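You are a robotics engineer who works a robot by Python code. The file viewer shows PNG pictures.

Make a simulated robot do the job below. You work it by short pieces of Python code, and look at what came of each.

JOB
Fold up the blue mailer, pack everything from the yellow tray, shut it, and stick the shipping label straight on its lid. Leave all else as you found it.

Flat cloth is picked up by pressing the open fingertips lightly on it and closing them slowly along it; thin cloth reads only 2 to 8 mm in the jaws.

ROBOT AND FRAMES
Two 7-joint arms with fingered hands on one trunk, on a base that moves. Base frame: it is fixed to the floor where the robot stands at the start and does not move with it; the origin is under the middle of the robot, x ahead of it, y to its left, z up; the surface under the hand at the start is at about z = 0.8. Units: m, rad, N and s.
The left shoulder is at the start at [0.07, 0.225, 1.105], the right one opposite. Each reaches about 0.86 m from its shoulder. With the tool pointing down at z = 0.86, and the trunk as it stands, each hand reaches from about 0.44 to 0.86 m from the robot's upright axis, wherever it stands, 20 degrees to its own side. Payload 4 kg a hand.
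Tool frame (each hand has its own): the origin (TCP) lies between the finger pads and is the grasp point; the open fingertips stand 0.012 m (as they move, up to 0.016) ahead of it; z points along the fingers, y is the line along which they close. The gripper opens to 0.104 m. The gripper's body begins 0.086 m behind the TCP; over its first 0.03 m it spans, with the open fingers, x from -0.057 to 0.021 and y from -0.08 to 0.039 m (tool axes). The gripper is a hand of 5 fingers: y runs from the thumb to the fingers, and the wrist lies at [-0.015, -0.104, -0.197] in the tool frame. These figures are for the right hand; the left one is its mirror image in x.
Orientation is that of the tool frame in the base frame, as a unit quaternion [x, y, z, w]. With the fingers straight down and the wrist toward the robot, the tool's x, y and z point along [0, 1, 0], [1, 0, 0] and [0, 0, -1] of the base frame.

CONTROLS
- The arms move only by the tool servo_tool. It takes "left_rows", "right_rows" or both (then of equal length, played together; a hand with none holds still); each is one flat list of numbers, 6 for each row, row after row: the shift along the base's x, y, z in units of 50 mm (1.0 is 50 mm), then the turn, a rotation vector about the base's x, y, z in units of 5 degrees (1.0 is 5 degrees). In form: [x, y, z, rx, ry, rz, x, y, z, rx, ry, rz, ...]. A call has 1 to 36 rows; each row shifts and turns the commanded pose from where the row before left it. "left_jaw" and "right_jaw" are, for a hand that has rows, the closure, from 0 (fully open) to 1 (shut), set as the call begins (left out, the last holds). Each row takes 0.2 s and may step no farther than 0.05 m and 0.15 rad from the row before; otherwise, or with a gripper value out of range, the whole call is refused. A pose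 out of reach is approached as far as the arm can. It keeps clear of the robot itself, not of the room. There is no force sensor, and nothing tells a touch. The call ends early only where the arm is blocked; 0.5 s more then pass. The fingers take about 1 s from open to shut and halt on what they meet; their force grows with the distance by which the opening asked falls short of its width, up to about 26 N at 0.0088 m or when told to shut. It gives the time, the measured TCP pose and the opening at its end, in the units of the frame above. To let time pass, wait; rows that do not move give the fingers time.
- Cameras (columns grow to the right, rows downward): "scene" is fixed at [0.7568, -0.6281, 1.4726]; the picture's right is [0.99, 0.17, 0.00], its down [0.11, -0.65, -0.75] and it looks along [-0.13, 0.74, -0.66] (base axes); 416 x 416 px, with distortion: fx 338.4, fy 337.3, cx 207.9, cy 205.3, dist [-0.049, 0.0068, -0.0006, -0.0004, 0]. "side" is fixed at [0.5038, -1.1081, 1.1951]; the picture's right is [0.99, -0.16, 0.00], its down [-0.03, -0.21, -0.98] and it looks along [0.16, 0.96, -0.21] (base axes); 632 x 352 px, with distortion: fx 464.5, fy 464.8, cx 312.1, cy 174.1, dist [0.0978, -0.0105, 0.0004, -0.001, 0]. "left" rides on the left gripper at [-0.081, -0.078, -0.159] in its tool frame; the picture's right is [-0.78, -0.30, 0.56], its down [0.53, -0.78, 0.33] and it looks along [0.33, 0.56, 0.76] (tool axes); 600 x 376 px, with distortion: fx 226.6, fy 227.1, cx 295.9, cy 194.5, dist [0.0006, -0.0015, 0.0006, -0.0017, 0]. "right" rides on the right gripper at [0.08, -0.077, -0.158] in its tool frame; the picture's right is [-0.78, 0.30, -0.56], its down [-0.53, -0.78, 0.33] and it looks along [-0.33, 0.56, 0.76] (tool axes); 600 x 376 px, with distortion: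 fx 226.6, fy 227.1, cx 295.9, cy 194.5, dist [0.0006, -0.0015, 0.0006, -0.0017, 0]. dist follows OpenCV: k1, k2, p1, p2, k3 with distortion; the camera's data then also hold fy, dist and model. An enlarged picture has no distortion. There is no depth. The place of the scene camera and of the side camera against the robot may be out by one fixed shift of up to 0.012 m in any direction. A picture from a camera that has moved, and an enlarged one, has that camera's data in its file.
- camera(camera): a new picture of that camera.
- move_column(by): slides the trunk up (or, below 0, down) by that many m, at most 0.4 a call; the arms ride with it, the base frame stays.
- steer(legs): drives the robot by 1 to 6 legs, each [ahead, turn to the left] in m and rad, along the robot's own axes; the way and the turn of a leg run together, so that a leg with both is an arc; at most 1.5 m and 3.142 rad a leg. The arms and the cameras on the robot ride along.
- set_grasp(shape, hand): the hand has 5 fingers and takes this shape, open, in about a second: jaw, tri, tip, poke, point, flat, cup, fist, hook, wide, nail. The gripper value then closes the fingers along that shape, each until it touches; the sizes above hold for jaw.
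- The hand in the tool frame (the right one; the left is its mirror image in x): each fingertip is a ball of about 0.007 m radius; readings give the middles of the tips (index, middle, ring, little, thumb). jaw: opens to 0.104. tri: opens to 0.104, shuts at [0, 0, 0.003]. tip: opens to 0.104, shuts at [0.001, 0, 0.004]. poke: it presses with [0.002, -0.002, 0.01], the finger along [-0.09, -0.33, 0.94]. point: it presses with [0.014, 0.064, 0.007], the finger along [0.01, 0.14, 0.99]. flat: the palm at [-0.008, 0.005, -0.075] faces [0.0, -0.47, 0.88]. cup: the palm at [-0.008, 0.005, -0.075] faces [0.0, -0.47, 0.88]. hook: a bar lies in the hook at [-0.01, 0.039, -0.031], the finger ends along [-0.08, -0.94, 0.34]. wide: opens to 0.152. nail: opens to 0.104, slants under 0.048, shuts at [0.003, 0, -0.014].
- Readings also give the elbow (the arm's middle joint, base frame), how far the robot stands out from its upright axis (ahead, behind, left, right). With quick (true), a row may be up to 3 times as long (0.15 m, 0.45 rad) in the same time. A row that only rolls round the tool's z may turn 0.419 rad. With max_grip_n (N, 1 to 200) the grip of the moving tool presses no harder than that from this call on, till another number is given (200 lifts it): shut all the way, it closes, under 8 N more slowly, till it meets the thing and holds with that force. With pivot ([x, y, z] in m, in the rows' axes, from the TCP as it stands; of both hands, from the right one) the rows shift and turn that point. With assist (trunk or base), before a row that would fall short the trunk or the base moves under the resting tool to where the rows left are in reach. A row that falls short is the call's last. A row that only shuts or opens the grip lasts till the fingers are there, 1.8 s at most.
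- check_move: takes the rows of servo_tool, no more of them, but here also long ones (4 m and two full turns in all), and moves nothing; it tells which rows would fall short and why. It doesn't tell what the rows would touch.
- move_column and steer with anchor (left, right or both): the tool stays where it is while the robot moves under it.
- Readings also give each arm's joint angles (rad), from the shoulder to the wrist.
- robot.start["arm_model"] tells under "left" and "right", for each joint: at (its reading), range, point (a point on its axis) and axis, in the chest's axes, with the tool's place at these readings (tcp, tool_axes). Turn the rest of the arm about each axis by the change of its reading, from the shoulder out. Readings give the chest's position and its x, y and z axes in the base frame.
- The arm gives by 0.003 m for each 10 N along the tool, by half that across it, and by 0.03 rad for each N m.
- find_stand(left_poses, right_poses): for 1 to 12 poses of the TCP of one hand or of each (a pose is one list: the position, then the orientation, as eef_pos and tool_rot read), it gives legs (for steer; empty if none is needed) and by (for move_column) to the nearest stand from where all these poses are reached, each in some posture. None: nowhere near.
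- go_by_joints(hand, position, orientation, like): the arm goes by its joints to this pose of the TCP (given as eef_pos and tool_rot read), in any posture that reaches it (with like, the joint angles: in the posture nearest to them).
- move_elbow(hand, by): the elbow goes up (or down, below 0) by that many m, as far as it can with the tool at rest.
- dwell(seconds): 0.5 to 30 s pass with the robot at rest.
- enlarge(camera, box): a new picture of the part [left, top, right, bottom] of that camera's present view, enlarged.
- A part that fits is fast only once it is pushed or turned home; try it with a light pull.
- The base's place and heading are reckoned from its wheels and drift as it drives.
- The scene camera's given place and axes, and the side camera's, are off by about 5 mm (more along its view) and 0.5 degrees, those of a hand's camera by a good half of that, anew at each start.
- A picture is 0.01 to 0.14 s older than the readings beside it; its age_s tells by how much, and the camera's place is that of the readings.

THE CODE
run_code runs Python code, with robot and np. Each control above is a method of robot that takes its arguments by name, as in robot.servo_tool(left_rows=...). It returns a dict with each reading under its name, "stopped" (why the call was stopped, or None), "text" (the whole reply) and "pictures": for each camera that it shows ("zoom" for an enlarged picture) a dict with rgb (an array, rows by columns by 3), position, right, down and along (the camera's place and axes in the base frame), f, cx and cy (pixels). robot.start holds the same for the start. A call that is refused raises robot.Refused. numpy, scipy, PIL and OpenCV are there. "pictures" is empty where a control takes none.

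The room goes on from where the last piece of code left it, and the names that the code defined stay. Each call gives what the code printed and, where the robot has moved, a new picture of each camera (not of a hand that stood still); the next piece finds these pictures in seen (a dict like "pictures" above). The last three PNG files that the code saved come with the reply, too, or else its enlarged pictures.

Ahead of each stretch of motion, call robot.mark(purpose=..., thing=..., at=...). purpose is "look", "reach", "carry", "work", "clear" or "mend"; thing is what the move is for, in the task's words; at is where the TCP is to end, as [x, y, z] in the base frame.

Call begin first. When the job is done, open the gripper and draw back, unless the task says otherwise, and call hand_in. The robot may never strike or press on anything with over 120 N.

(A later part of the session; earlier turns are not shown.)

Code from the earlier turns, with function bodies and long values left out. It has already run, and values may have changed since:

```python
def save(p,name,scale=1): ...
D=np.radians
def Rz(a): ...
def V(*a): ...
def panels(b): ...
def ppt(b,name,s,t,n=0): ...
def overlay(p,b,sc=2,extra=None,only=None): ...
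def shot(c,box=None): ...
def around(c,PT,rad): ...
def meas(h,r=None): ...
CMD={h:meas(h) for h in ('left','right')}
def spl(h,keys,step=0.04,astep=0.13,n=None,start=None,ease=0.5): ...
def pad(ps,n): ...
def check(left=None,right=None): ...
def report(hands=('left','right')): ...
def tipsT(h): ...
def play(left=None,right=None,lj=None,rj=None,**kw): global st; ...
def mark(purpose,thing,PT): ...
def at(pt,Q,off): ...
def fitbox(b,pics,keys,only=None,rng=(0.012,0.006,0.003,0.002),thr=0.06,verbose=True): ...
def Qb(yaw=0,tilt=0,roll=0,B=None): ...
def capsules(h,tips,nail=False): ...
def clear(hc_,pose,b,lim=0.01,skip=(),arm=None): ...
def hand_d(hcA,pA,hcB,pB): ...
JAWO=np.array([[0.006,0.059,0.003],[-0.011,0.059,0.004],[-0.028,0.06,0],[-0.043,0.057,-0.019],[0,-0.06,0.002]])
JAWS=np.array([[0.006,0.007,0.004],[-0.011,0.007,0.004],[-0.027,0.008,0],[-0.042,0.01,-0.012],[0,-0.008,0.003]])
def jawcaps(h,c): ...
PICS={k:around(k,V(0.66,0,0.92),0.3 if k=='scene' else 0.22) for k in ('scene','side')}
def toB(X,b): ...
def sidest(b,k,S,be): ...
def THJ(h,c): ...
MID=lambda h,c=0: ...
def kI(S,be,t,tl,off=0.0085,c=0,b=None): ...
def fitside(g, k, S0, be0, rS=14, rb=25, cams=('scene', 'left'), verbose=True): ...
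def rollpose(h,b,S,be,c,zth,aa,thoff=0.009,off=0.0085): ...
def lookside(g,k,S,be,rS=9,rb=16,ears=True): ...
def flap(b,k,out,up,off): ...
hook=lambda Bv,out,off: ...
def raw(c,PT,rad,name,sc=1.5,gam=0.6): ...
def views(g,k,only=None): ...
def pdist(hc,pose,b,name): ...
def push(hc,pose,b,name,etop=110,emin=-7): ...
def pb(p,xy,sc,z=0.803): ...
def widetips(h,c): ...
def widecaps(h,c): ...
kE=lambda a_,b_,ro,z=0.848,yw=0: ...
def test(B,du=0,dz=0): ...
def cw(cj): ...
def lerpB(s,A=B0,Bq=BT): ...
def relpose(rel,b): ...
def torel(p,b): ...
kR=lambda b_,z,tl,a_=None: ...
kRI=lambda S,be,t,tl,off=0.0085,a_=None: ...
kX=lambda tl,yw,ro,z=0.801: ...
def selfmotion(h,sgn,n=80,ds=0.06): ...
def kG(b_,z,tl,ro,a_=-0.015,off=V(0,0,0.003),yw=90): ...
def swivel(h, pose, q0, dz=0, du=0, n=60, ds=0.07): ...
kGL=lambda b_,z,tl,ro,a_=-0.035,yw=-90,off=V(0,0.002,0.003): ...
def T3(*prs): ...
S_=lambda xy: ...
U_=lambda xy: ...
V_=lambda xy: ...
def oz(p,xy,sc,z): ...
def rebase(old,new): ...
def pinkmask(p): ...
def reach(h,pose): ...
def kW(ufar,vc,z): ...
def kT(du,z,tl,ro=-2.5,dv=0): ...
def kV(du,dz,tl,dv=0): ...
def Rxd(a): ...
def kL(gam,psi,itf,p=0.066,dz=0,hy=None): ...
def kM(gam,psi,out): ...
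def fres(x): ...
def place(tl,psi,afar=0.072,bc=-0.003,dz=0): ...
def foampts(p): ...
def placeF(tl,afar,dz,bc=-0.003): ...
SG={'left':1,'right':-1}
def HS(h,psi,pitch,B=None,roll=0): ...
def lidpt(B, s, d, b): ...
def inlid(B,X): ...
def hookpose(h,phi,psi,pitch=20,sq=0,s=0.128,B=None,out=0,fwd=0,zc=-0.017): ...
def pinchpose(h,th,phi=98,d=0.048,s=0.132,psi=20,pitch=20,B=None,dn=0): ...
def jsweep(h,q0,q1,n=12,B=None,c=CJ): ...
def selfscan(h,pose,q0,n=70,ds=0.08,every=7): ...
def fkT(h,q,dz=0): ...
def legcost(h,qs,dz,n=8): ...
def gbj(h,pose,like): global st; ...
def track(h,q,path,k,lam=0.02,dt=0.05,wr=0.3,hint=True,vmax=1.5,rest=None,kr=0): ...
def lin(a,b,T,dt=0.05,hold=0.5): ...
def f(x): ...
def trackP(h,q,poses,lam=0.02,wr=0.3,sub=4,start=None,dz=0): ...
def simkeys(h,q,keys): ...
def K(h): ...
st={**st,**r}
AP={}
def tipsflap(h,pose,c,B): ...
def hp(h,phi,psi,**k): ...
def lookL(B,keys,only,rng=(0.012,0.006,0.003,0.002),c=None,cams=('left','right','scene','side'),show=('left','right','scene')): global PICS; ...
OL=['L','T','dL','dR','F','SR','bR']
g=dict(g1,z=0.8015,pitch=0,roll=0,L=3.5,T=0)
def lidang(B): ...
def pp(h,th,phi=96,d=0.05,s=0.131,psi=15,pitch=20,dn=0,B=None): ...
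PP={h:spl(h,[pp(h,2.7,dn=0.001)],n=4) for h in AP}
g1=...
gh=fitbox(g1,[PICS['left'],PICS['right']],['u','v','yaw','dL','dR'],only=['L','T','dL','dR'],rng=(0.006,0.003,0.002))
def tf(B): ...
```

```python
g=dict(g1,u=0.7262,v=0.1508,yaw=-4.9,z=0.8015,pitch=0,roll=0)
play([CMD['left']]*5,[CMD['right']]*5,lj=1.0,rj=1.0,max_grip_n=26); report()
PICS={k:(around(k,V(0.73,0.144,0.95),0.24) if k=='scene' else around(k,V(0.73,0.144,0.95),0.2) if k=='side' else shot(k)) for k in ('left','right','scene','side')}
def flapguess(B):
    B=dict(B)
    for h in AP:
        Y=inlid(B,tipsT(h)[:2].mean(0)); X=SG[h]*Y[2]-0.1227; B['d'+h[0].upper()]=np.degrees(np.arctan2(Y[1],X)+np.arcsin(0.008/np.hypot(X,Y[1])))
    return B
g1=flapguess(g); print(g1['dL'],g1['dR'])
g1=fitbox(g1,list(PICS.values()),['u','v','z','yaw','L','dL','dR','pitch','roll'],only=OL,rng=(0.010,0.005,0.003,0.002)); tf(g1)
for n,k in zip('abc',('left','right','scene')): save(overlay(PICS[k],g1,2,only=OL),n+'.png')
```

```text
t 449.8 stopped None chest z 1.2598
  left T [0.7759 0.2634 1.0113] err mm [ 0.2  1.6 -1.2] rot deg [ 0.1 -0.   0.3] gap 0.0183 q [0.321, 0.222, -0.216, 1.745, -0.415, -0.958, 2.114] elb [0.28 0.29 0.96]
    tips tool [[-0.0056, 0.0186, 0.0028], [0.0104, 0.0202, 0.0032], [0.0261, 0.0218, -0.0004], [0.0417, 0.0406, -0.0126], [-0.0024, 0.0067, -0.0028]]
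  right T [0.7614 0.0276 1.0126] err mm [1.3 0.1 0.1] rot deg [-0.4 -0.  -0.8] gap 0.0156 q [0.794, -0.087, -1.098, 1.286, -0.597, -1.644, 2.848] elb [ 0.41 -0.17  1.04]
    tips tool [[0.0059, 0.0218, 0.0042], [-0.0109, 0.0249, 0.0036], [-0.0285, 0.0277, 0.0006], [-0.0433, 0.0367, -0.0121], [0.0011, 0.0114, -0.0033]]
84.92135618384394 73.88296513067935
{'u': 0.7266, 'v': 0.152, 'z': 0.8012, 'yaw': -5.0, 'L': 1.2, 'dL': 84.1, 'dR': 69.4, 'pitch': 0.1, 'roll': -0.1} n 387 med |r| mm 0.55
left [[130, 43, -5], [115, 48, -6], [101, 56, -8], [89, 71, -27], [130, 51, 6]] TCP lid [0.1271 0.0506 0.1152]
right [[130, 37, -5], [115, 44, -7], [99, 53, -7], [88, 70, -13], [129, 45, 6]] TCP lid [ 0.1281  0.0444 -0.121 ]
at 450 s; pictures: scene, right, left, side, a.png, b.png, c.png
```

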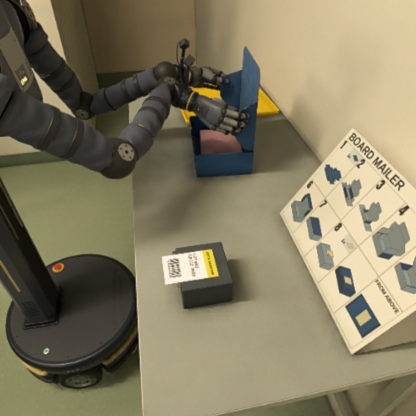

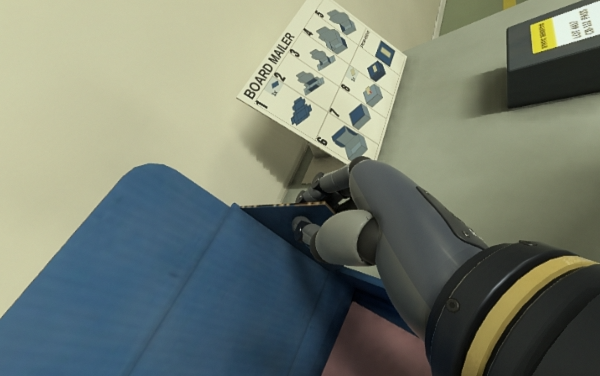

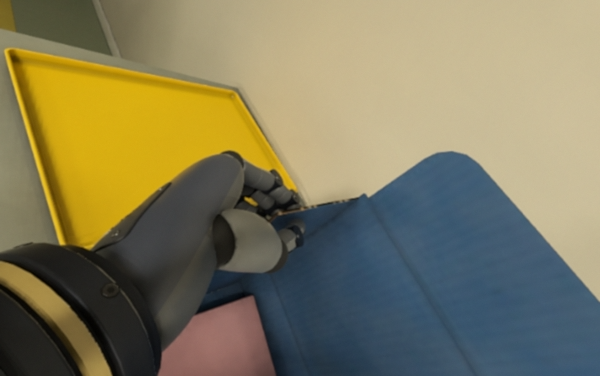

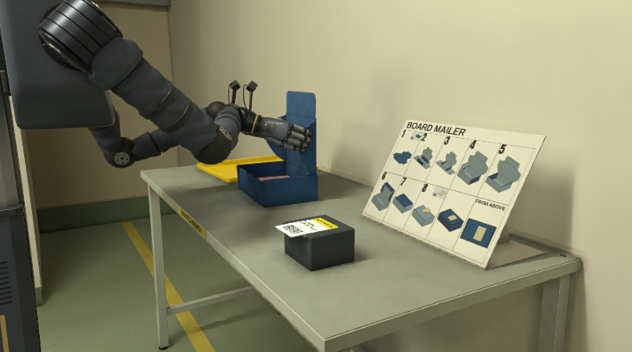

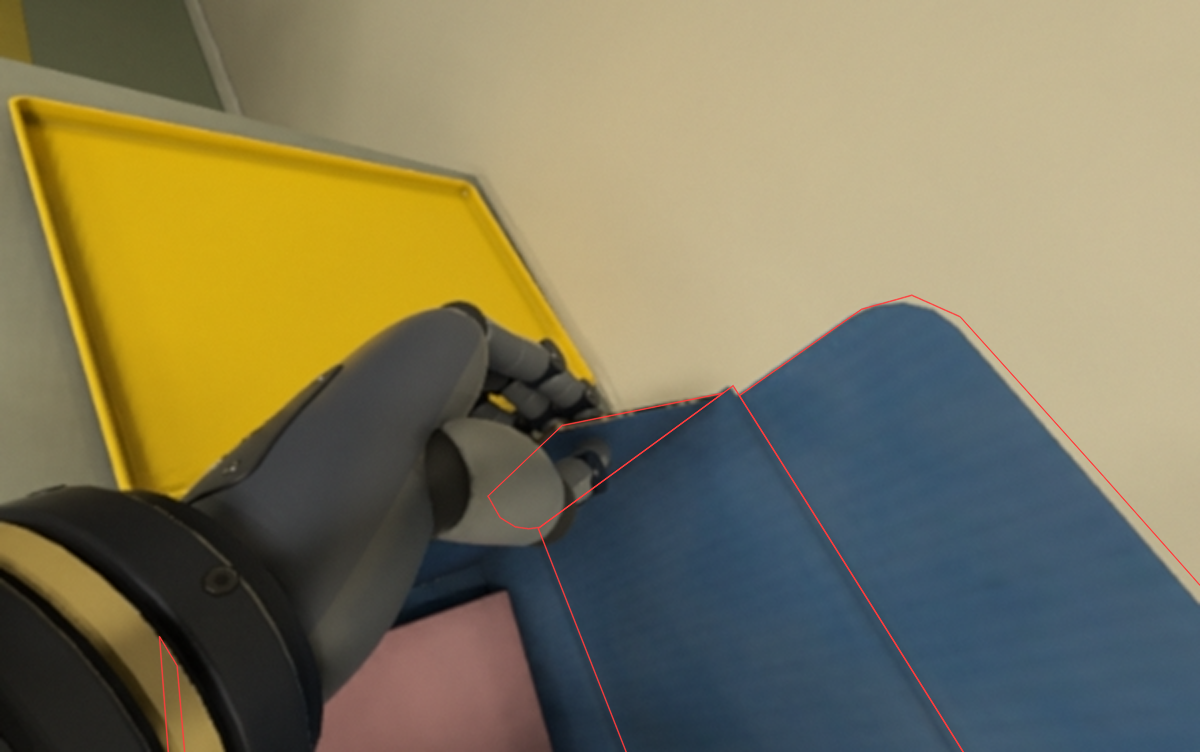

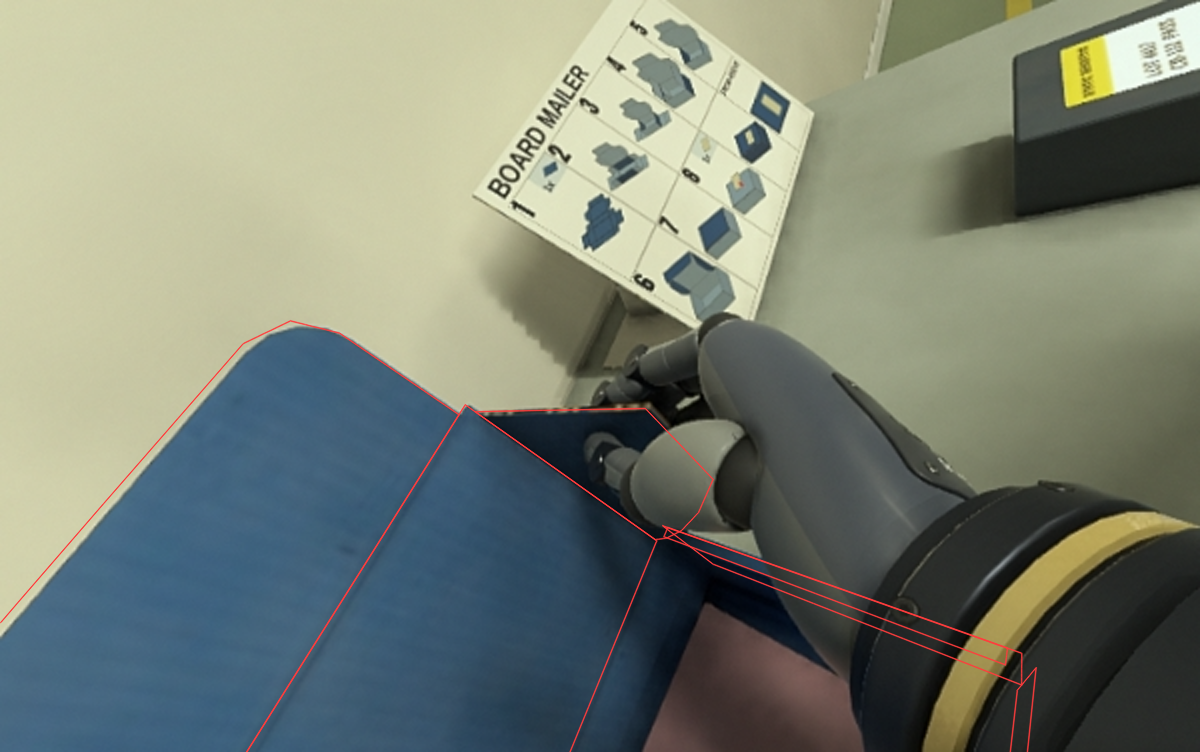

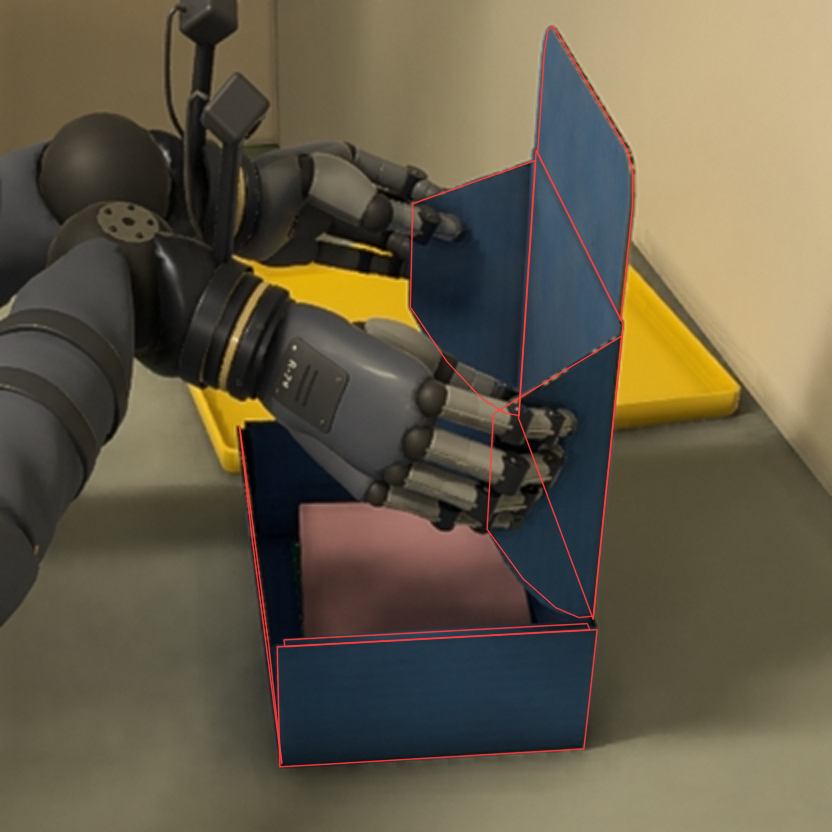

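```python
g=dict(g1,u=0.7258,v=0.1512,z=0.8015,pitch=0,roll=0)
def grabref(B):
    R_={}
    for h in AP:
        k='d'+h[0].upper(); (o,e1,e2,n),_=panels(B)[k]; off=np.array(st[h+'_fingertips'])[4]; X=CMD[h][0]+CMD[h][1]@off
        R_[h]=(np.array([(X-o)@e1,(X-o)@e2,(X-o)@n]),off); print(h,'thumb in flap',np.round(R_[h][0],4))
    return R_
GR=grabref(g)
def held(h,th,phi,psi,pitch=20,rad=0,B=None):
    k='d'+h[0].upper(); B=dict(B or g); B['L']=th-(B['B']-90); B[k]=phi; (o,e1,e2,n),_=panels(B)[k]; c_,off=GR[h]
    X=o+c_[0]*e1+c_[1]*e2+c_[2]*n; Y=inlid(B,X); r_=np.hypot(Y[0],Y[1]); X=lidpt(B,Y[0]*(1-rad/r_),Y[1]*(1-rad/r_),Y[2])
    return at(X,HS(h,psi,pitch,B),off)
t0=lidang(g); SW={}
for h in AP:
    f0=g['d'+h[0].upper()]; SW[h]=[]
    for a,b_ in ((0.12,0.02),(0.3,0.08),(0.52,0.2),(0.73,0.38),(0.9,0.6),(1,0.82),(1,1)):
        SW[h].append(held(h,t0+(13-t0)*b_,f0+(97-f0)*a,15+4*a,20,rad=0.002*min(1,a*2)))
    print(h,[np.round((p[0]-CMD[h][0])*1000).astype(int).tolist() for p in SW[h]])
print(hand_d(capsules('left',st['left_fingertips']),SW['left'][-1],capsules('right',st['right_fingertips']),SW['right'][-1]))
rest_={h:[held(h,t,97,19,20,rad=0.002) for t in (20,28,36,44,50)] for h in AP}
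for h in AP: print(h,clear(capsules(h,st[h+'_fingertips']),rest_[h][-1],dict(g,L=50.8,dL=97,dR=97),0.01))
if check(SW['left']+rest_['left'],SW['right']+rest_['right']):
    mark('work','lid and its dust flaps',SW['right'][-1][0])
    play(SW['left'],SW['right']); report()
    def lookF(B,keys=('u','v','z','yaw','L','dL','dR','pitch','roll'),show=('left','right','scene'),guess=True,only=None,c=V(0.73,0.144,0.94)):
        global PICS
        only=only or OL
        PICS={k:(around(k,c,0.22) if k=='scene' else around(k,c,0.18) if k=='side' else shot(k)) for k in ('left','right','scene','side')}
        B=flapguess(B) if guess else B
        B=fitbox(B,list(PICS.values()),list(keys),only=only,rng=(0.010,0.005,0.003,0.002)); print('lid',round(lidang(B),1))
        for n,k in zip('abc',show): save(overlay(PICS[k],B,2,only=only),n+'.png')
        return B
    g1=lookF(dict(g,L=13.8)); tf(g1)
```

```text
left thumb in flap [0.1304 0.0494 0.006 ]
right thumb in flap [0.1289 0.0446 0.0067]
left [[-1, -1, -1], [-2, -3, -2], [-5, -5, -4], [-10, -7, -6], [-16, -9, -9], [-22, -9, -12], [-26, -9, -15]]
right [[0, 3, -1], [-2, 7, -2], [-5, 12, -4], [-9, 17, -6], [-14, 21, -9], [-19, 23, -12], [-24, 24, -14]]
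wrist/wrist 48
left ['dL/idx2 -6', 'dL/th2 -3', 'SL/lit2 5', 'SL/ring_f2 10', 'bL/lit2 5', 'bL/ring_f2 8', 'IL/ring_f2 8']
right ['eFR/lit2 4', 'dR/idx2 -8', 'dR/mid2 -4', 'SR/lit2 -0', 'SR/lit1 10', 'bR/lit2 -0', 'bR/ring_f2 10', 'IR/lit2 4', 'IR/ring_f2 10']
check(12 rows): every row is in reach
t 451.9 stopped None chest z 1.2591
  left T [0.7496 0.2552 1.0016] err mm [0.1 2.2 4.5] rot deg [ 0.4 -0.4  0.6] gap 0.0169 q [0.229, 0.274, -0.208, 1.826, -0.321, -0.901, 2.091] elb [0.25 0.31 0.96]
    tips tool [[-0.0062, 0.0193, 0.0028], [0.0104, 0.0202, 0.0032], [0.0272, 0.0184, -0.001], [0.0415, 0.0378, -0.0121], [-0.0014, 0.0042, -0.002]]
  right T [0.7352 0.0488 1.002 ] err mm [-1.  -2.4  3.7] rot deg [-0.3 -0.7 -1.4] gap 0.0168 q [0.864, -0.054, -1.299, 1.328, -0.449, -1.726, 2.998] elb [ 0.42 -0.19  1.05]
    tips tool [[0.0058, 0.0244, 0.0041], [-0.0104, 0.0246, 0.0034], [-0.0275, 0.024, 0.0004], [-0.0433, 0.036, -0.0121], [0.0018, 0.0107, -0.0025]]
{'u': 0.7264, 'v': 0.1516, 'z': 0.8017, 'yaw': -5.0, 'L': 12.0, 'dL': 97.1, 'dR': 92.5, 'pitch': -0.2, 'roll': -0.0} n 350 med |r| mm 0.48
lid 11.3
left [[130, 41, -5], [115, 48, -7], [103, 61, -8], [93, 69, -31], [130, 53, 6]] TCP lid [0.1289 0.0516 0.1052]
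right [[128, 36, -3], [114, 44, -3], [101, 56, -4], [91, 70, -20], [130, 47, 8]] TCP lid [ 0.1285  0.0482 -0.1017]
at 452 s; pictures: scene, right, left, side, a.png, b.png, c.png
```

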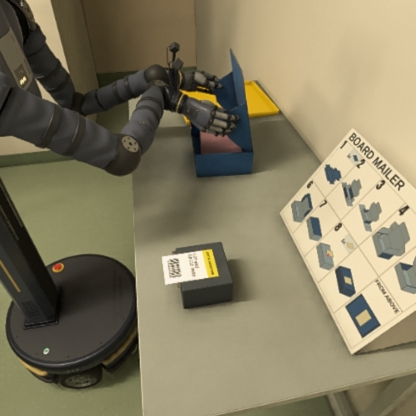

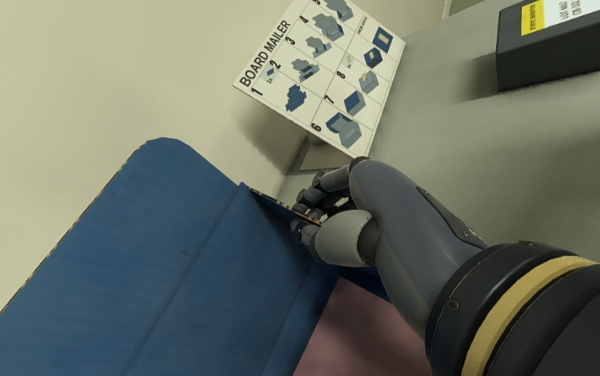

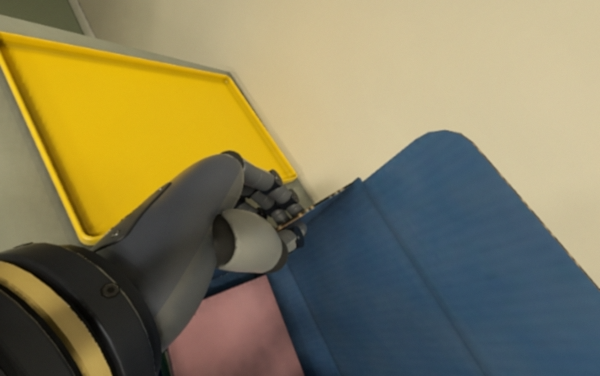

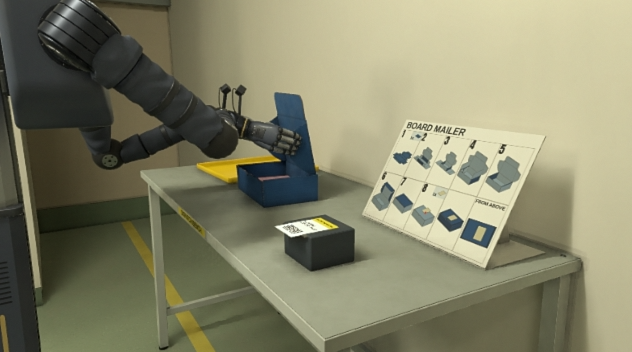

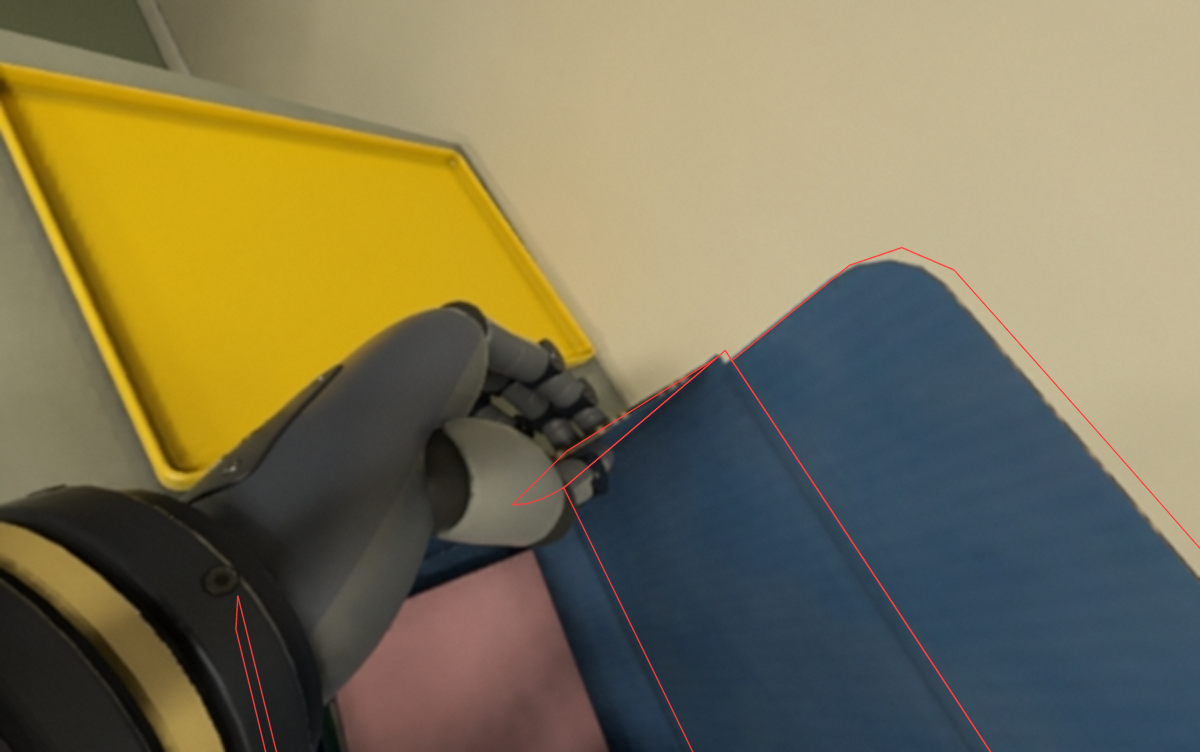

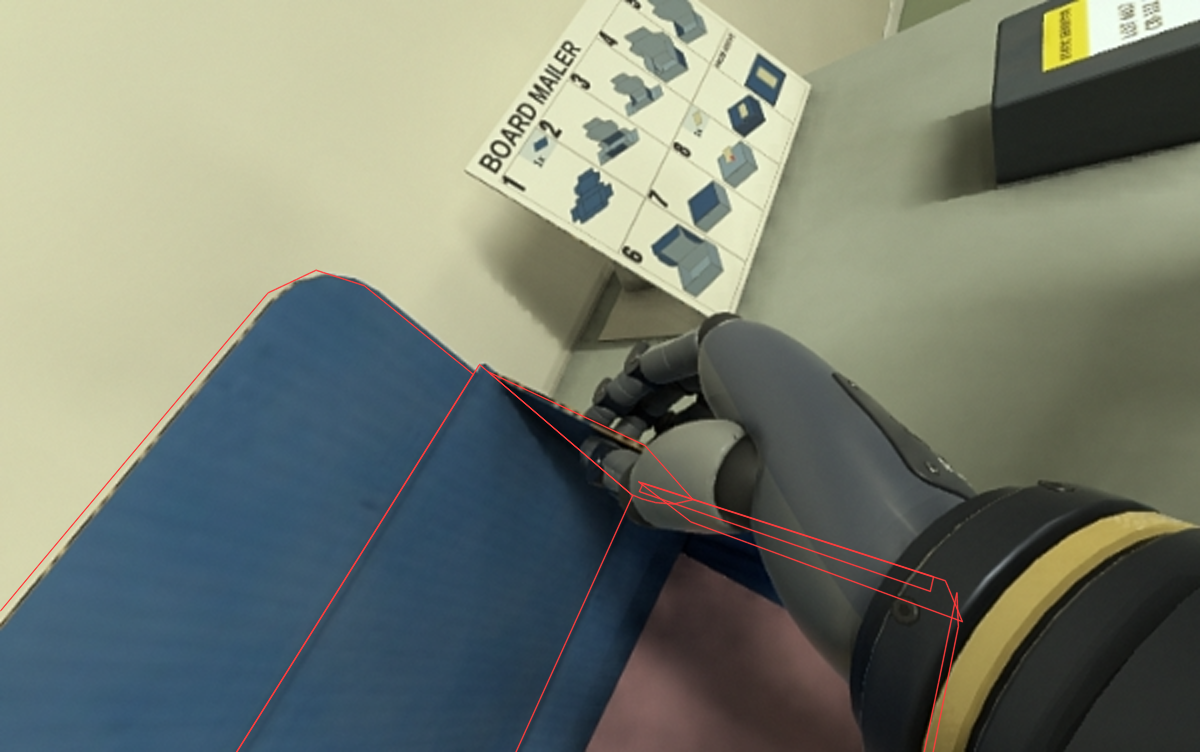

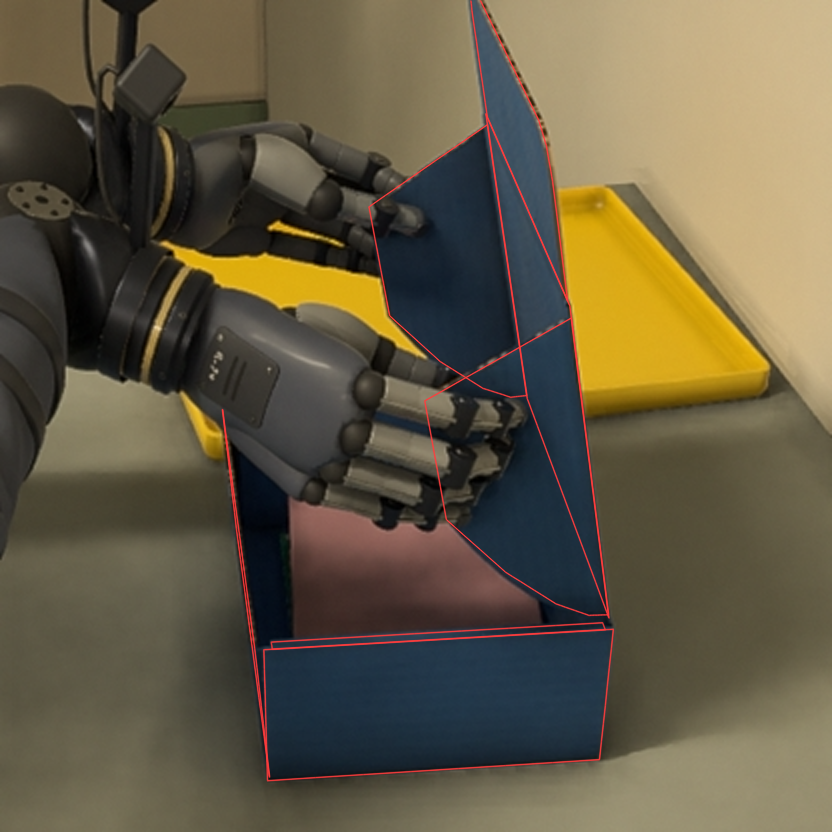

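```python
SW={h:[held(h,t,97+(4.5*a if h=='right' else 0),19,20,rad=0.0018) for t,a in ((14,0.5),(16,1),(19,1),(23,1),(27,1),(31,1),(34,1))] for h in AP}
rest_={h:[held(h,t,97+(4.5 if h=='right' else 0),19,20,rad=0.002) for t in (40,45,51)] for h in AP}
if check(SW['left']+rest_['left'],SW['right']+rest_['right']):
    mark('work','lid and its dust flaps',SW['right'][-1][0])
    play(SW['left'],SW['right']); report()
    OL=['L','T','dL','dR','F','SR','bR','bL']
    g1=lookF(dict(g1,L=33),show=('left','right','scene')); tf(g1)
```

```text
check(10 rows): every row is in reach
t 453.6 stopped None chest z 1.2604
  left T [0.712  0.2578 0.9669] err mm [-1.5  1.6  4.2] rot deg [ 0.1 -0.6  0.4] gap 0.016 q [0.084, 0.274, -0.188, 1.88, -0.387, -0.824, 2.145] elb [0.21 0.31 0.94]
    tips tool [[-0.0062, 0.0193, 0.0028], [0.0108, 0.0192, 0.0029], [0.0268, 0.0163, -0.0002], [0.042, 0.0356, -0.0117], [-0.0007, 0.0047, -0.0021]]
  right T [0.6994 0.0554 0.9711] err mm [-1.7 -2.2  4.9] rot deg [-0.2 -0.9 -1.6] gap 0.0164 q [0.745, -0.072, -1.304, 1.353, -0.564, -1.747, 3.019] elb [ 0.4  -0.18  1.02]
    tips tool [[0.0069, 0.0248, 0.0043], [-0.0118, 0.0236, 0.0038], [-0.0274, 0.0214, 0.0], [-0.0433, 0.036, -0.0121], [0.0025, 0.0093, -0.0013]]
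{'u': 0.7252, 'v': 0.1503, 'z': 0.8011, 'yaw': -4.6, 'L': 33.5, 'dL': 94.4, 'dR': 99.6, 'pitch': 0.5, 'roll': -0.4} n 423 med |r| mm 0.61
lid 32.2
left [[128, 40, -3], [118, 54, -4], [111, 69, -3], [105, 82, -26], [132, 51, 9]] TCP lid [0.1312 0.0509 0.1055]
right [[127, 34, -3], [116, 49, -5], [109, 64, -6], [105, 78, -26], [132, 45, 8]] TCP lid [ 0.1315  0.0462 -0.0972]
at 454 s; pictures: scene, right, left, side, a.png, b.png, c.png
```

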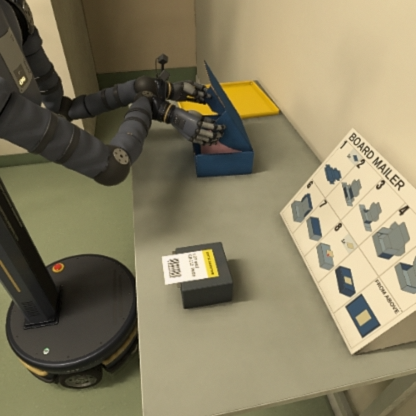

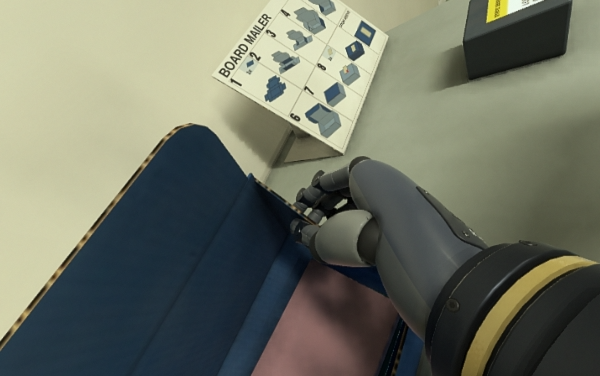

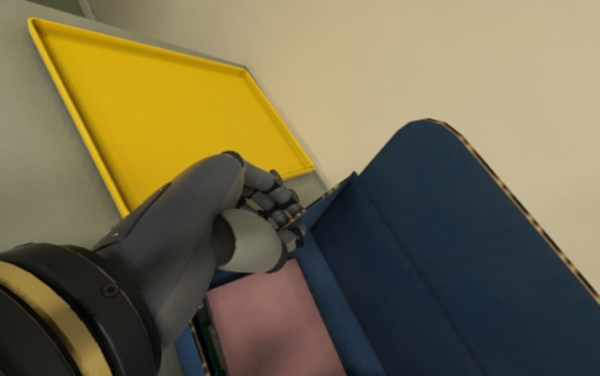

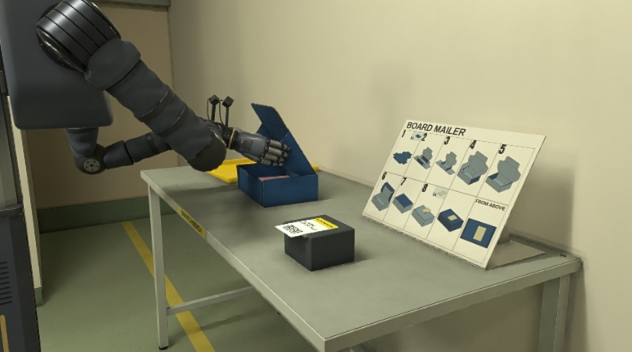

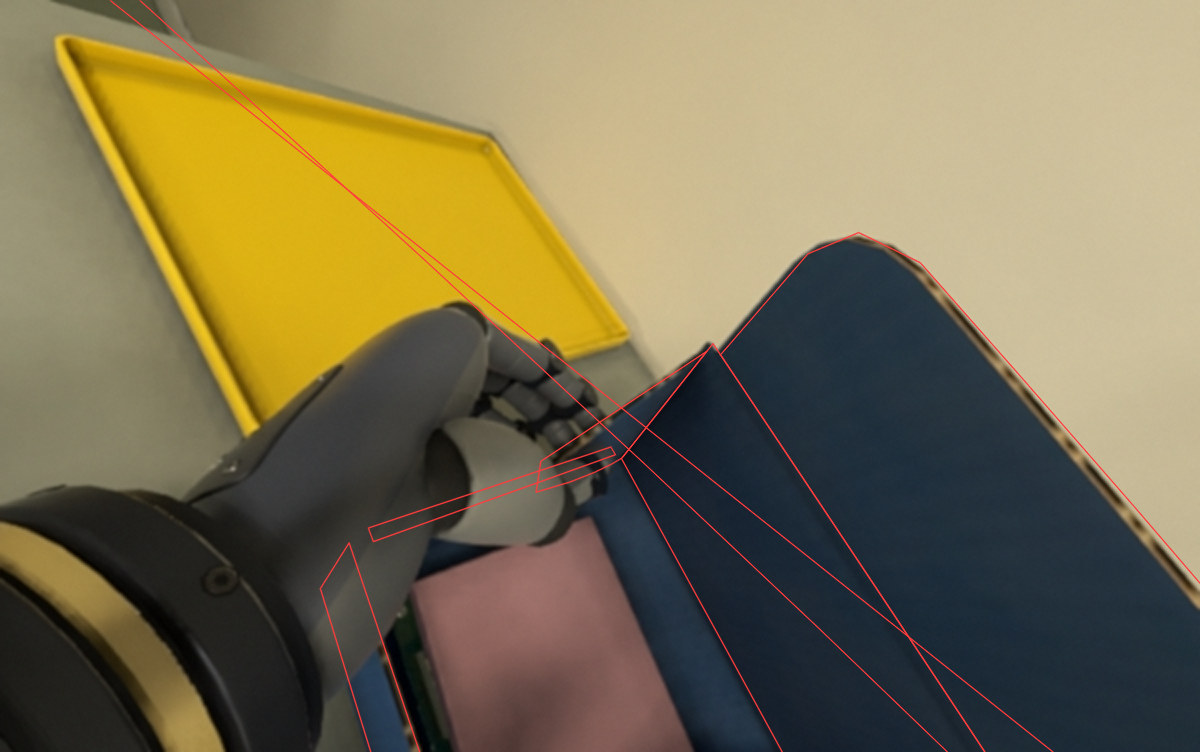

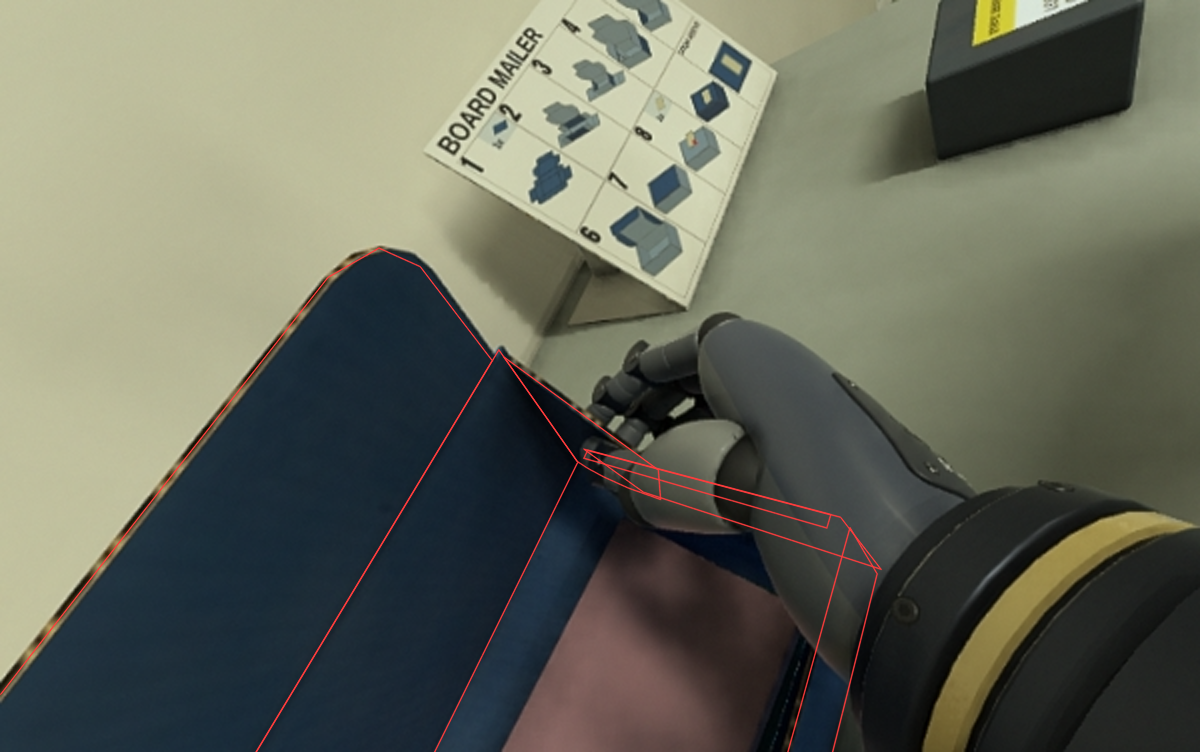

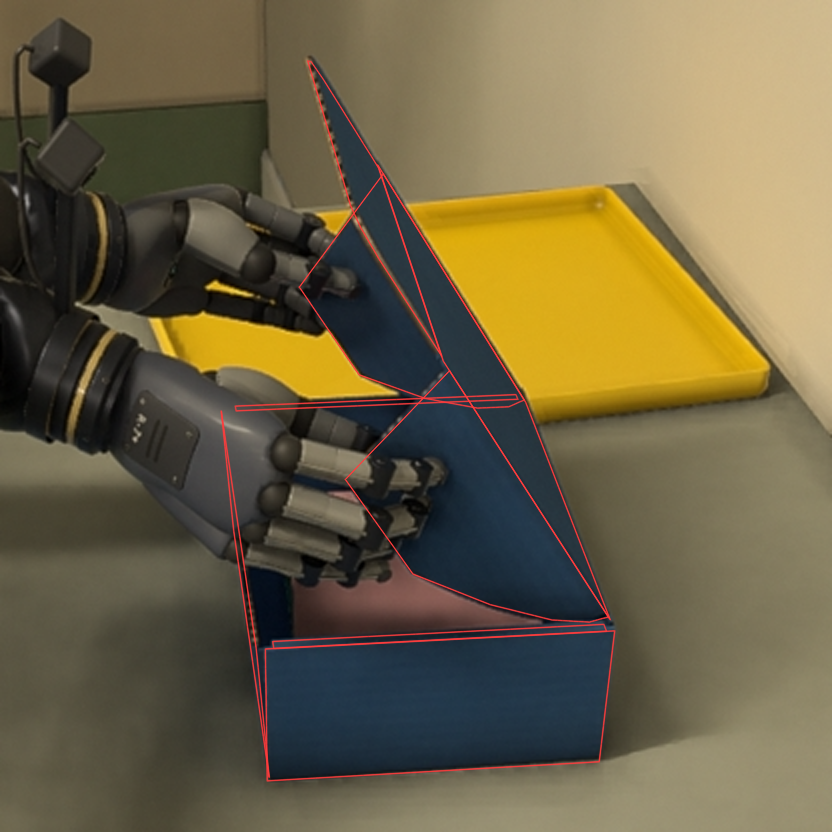

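```python
g=dict(g1,z=0.8015,pitch=0,roll=0,u=0.7248)
def BT(th,T,B=None,**k): B=B or g; return dict(B,L=th-(B['B']-90),T=T,dL=90,dR=90,**k)
def tuckpose(th,T,r,tilt,c,b0=0.02,yaw=-10,pen=0,inw=0,B=None,roll=0):
    Bq=BT(th,T,B); (o,e1,e2,n),_=panels(Bq)['T']; eb_=Rz(D(Bq['yaw']))@V(0,1,0)
    X=o+(r-inw)*e2-(0.0015+0.007-pen)*n+b0*eb_; off=(JAWO+(JAWS-JAWO)*c)[4]*V(-1,1,1)
    return at(X,Qb(yaw,tilt,roll,Bq),off),Bq
capR=capsules('right',st['right_fingertips']); pR50=held('right',51,92,19,20,rad=0.0)
for T in (30,35,40,45,50,55): print(T,pdist(capR,pR50,BT(50,T),'T')[:2])
for c in (0.2,0.35):
    print('c',c); capL=jawcaps('left',c)
    for th,T,tilt in ((50,0,0),(50,20,3),(50,40,8),(53,60,15),(56,80,22),(59,100,28),(62,110,32),(64,110,32),(67,108,32),(70,106,32)):
        r=0.068-0.0085*D(th+T-50-tilt)*0.85
        p,Bq=tuckpose(th,T,r,tilt,c)
        edge=toB(ppt(Bq,'T',0,0.0775,-0.0015),Bq)
        print(th,T,'r %.3f'%r,np.round(toB(p[0],g),3),'edge a %.4f z %.4f'%(edge[0],edge[2]-0.8865),clear(capL,p,Bq,0.02,skip=('dL','dR','B','eFL','eFR')),hand_d(capL,p,capR,pR50) if T<=60 else '')
print('front wall inner top',toB(ppt(g,'F',0,0.0825,0.0015),g))
```

```text
30 (np.float64(0.02665640640649769), np.str_('palm'))
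35 (np.float64(0.02087534929477851), np.str_('palm'))
40 (np.float64(0.015568490902852236), np.str_('palm'))
45 (np.float64(0.010698454536948208), np.str_('th0'))
50 (np.float64(0.00442902996616009), np.str_('th0'))
55 (np.float64(-0.0011039575755703774), np.str_('th0'))
c 0.2
50 0 r 0.068 [-0.041  0.011  1.05 ] edge a -0.1021 z 0.1619 ['T/th2 -1', 'T/th1 16'] th1/cam 104
50 20 r 0.066 [-0.054  0.011  1.033] edge a -0.1160 z 0.1389 ['T/th2 -0', 'T/th1 18'] cam/cam 81
50 40 r 0.064 [-0.06   0.012  1.015] edge a -0.1212 z 0.1125 ['T/th2 -0', 'T/th1 20'] cam/cam 53
53 60 r 0.062 [-0.063  0.012  0.989] edge a -0.1213 z 0.0749 ['L/idx2 17', 'L/mid2 19', 'T/th2 -1', 'T/th1 20'] cam/cam 18
56 80 r 0.060 [-0.058  0.012  0.966] edge a -0.1096 z 0.0416 ['L/idx2 13', 'L/mid2 15', 'T/th2 -0', 'T/th1 18'] 
59 100 r 0.058 [-0.046  0.013  0.949] edge a -0.0888 z 0.0168 ['L/idx2 16', 'L/mid2 17', 'T/th2 -0', 'T/th1 14'] 
62 110 r 0.057 [-0.04   0.013  0.94 ] edge a -0.0764 z 0.0041 ['L/idx2 19', 'L/mid2 20', 'T/th2 -0', 'T/th1 11'] 
64 110 r 0.056 [-0.041  0.013  0.935] edge a -0.0765 z -0.0017 ['F/th2 18', 'L/idx2 17', 'L/mid2 18', 'T/th2 -0', 'T/th1 11'] 
67 108 r 0.056 [-0.044  0.013  0.926] edge a -0.0790 z -0.0102 ['F/th2 9', 'L/idx2 14', 'L/mid2 15', 'T/th2 -0', 'T/th1 10'] 
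70 106 r 0.056 [-0.046  0.013  0.918] edge a -0.0810 z -0.0189 ['F/th2 1', 'F/th1 14', 'L/idx2 11', 'L/mid2 12', 'T/th2 -0', 'T/th1 10'] 
c 0.35
50 0 r 0.068 [-0.049  0.013  1.05 ] edge a -0.1021 z 0.1619 ['T/th2 -1', 'T/th1 13'] th0/cam 99
50 20 r 0.066 [-0.062  0.013  1.033] edge a -0.1160 z 0.1389 ['T/th2 -0', 'T/th1 16'] cam/cam 80
50 40 r 0.064 [-0.067  0.013  1.014] edge a -0.1212 z 0.1125 ['L/idx2 16', 'L/mid2 18', 'T/th2 -0', 'T/idx2 16'] cam/cam 53
53 60 r 0.062 [-0.071  0.013  0.987] edge a -0.1213 z 0.0749 ['L/idx2 5', 'L/mid2 7', 'T/th2 -1', 'T/idx2 9'] cam/cam 19
56 80 r 0.060 [-0.065  0.013  0.963] edge a -0.1096 z 0.0416 ['L/idx2 1', 'L/mid2 2', 'T/th2 -0', 'T/idx2 17'] 
59 100 r 0.058 [-0.053  0.014  0.946] edge a -0.0888 z 0.0168 ['L/idx2 2', 'L/mid2 3', 'T/th2 -1', 'T/th1 17'] 
62 110 r 0.057 [-0.047  0.014  0.936] edge a -0.0764 z 0.0041 ['L/idx2 5', 'L/mid2 6', 'T/th2 -0', 'T/th1 14'] 
64 110 r 0.056 [-0.048  0.014  0.931] edge a -0.0765 z -0.0017 ['F/th2 18', 'L/idx2 4', 'L/mid2 5', 'T/th2 -0', 'T/th1 14'] 
67 108 r 0.056 [-0.05   0.014  0.922] edge a -0.0790 z -0.0102 ['F/th2 9', 'L/idx2 2', 'L/mid2 2', 'T/th2 -0', 'T/th1 14'] 
70 106 r 0.056 [-0.053  0.014  0.914] edge a -0.0810 z -0.0189 ['F/th2 1', 'F/th1 13', 'L/idx2 -1', 'L/mid2 -0', 'T/th2 -1', 'T/th1 13'] 
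front wall inner top [-9.34585630e-02 -3.07765143e-17  8.83903669e-01]
at 454 s; pictures: none, as the robot has not moved
```

```python
seq=[(36,98,101.5,.0018),(39.5,98.5,101.5,.0016),(43.5,98.5,101.5,.0014),(47.5,98.5,101.5,.001),(50.5,97.5,100,.0006),(52,94,96,.0003),(52,90,91,0),(52,87.5,87.5,0)]
SW={h:[held(h,s_[0],s_[1] if h=='left' else s_[2],19,20,rad=s_[3],B=dict(g,u=0.7258,v=0.1512,yaw=-5.0)) for s_ in seq] for h in AP}
for h in AP: print(h,[np.round((p[0]-CMD[h][0])*1000).astype(int).tolist() for p in SW[h]])
if check(SW['left'],SW['right']):
    mark('work','lid and its dust flaps',SW['right'][-1][0])
    play(SW['left'],SW['right']); report()
    OL=['L','T','dL','dR','F','SR']
    g1=lookF(dict(g,L=51.5,dL=90,dR=90),keys=('u','v','z','yaw','L','pitch','roll','T'),guess=False,show=('left','side','scene')); tf(g1)
```

```text
left [[-3, -1, -4], [-7, -1, -11], [-12, 0, -19], [-16, 0, -28], [-19, 1, -34], [-21, 4, -38], [-21, 8, -39], [-21, 10, -39]]
right [[-3, 0, -4], [-7, 1, -10], [-12, 1, -18], [-17, 1, -27], [-20, 1, -33], [-23, -2, -37], [-24, -6, -38], [-24, -9, -38]]
check(8 rows): every row is in reach
t 455.4 stopped None chest z 1.2576
  left T [0.6918 0.2663 0.9254] err mm [-0.6  0.1  1.6] rot deg [ 0.2 -0.4  0.2] gap 0.0149 q [-0.017, 0.265, -0.154, 1.85, -0.438, -0.703, 2.187] elb [0.17 0.31 0.94]
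    tips tool [[-0.0064, 0.0179, 0.0031], [0.0108, 0.0192, 0.0029], [0.0277, 0.0167, -0.0001], [0.042, 0.0356, -0.0117], [0.0001, 0.0042, -0.0011]]
  right T [0.6774 0.0497 0.9297] err mm [0.5 0.7 1.5] rot deg [-0.1 -0.4 -0.7] gap 0.0161 q [0.604, -0.058, -1.258, 1.365, -0.698, -1.686, 3.019] elb [ 0.36 -0.19  0.99]
    tips tool [[0.0057, 0.0232, 0.0029], [-0.0108, 0.0243, 0.0038], [-0.0278, 0.0226, 0.0009], [-0.0433, 0.036, -0.0121], [0.0, 0.0091, -0.0008]]
{'u': 0.7278, 'v': 0.1522, 'z': 0.8014, 'yaw': -4.5, 'L': 53.4, 'pitch': 0.3, 'roll': -0.1, 'T': 0.2} n 354 med |r| mm 0.65
lid 52.3
left [[126, 41, -4], [121, 58, -5], [119, 75, -4], [119, 90, -26], [132, 50, 8]] TCP lid [0.1326 0.0503 0.1107]
right [[125, 37, -5], [119, 53, -6], [117, 70, -5], [120, 87, -21], [131, 45, 7]] TCP lid [ 0.1329  0.0457 -0.1063]
at 455 s; pictures: scene, right, left, side, a.png, b.png, c.png
```

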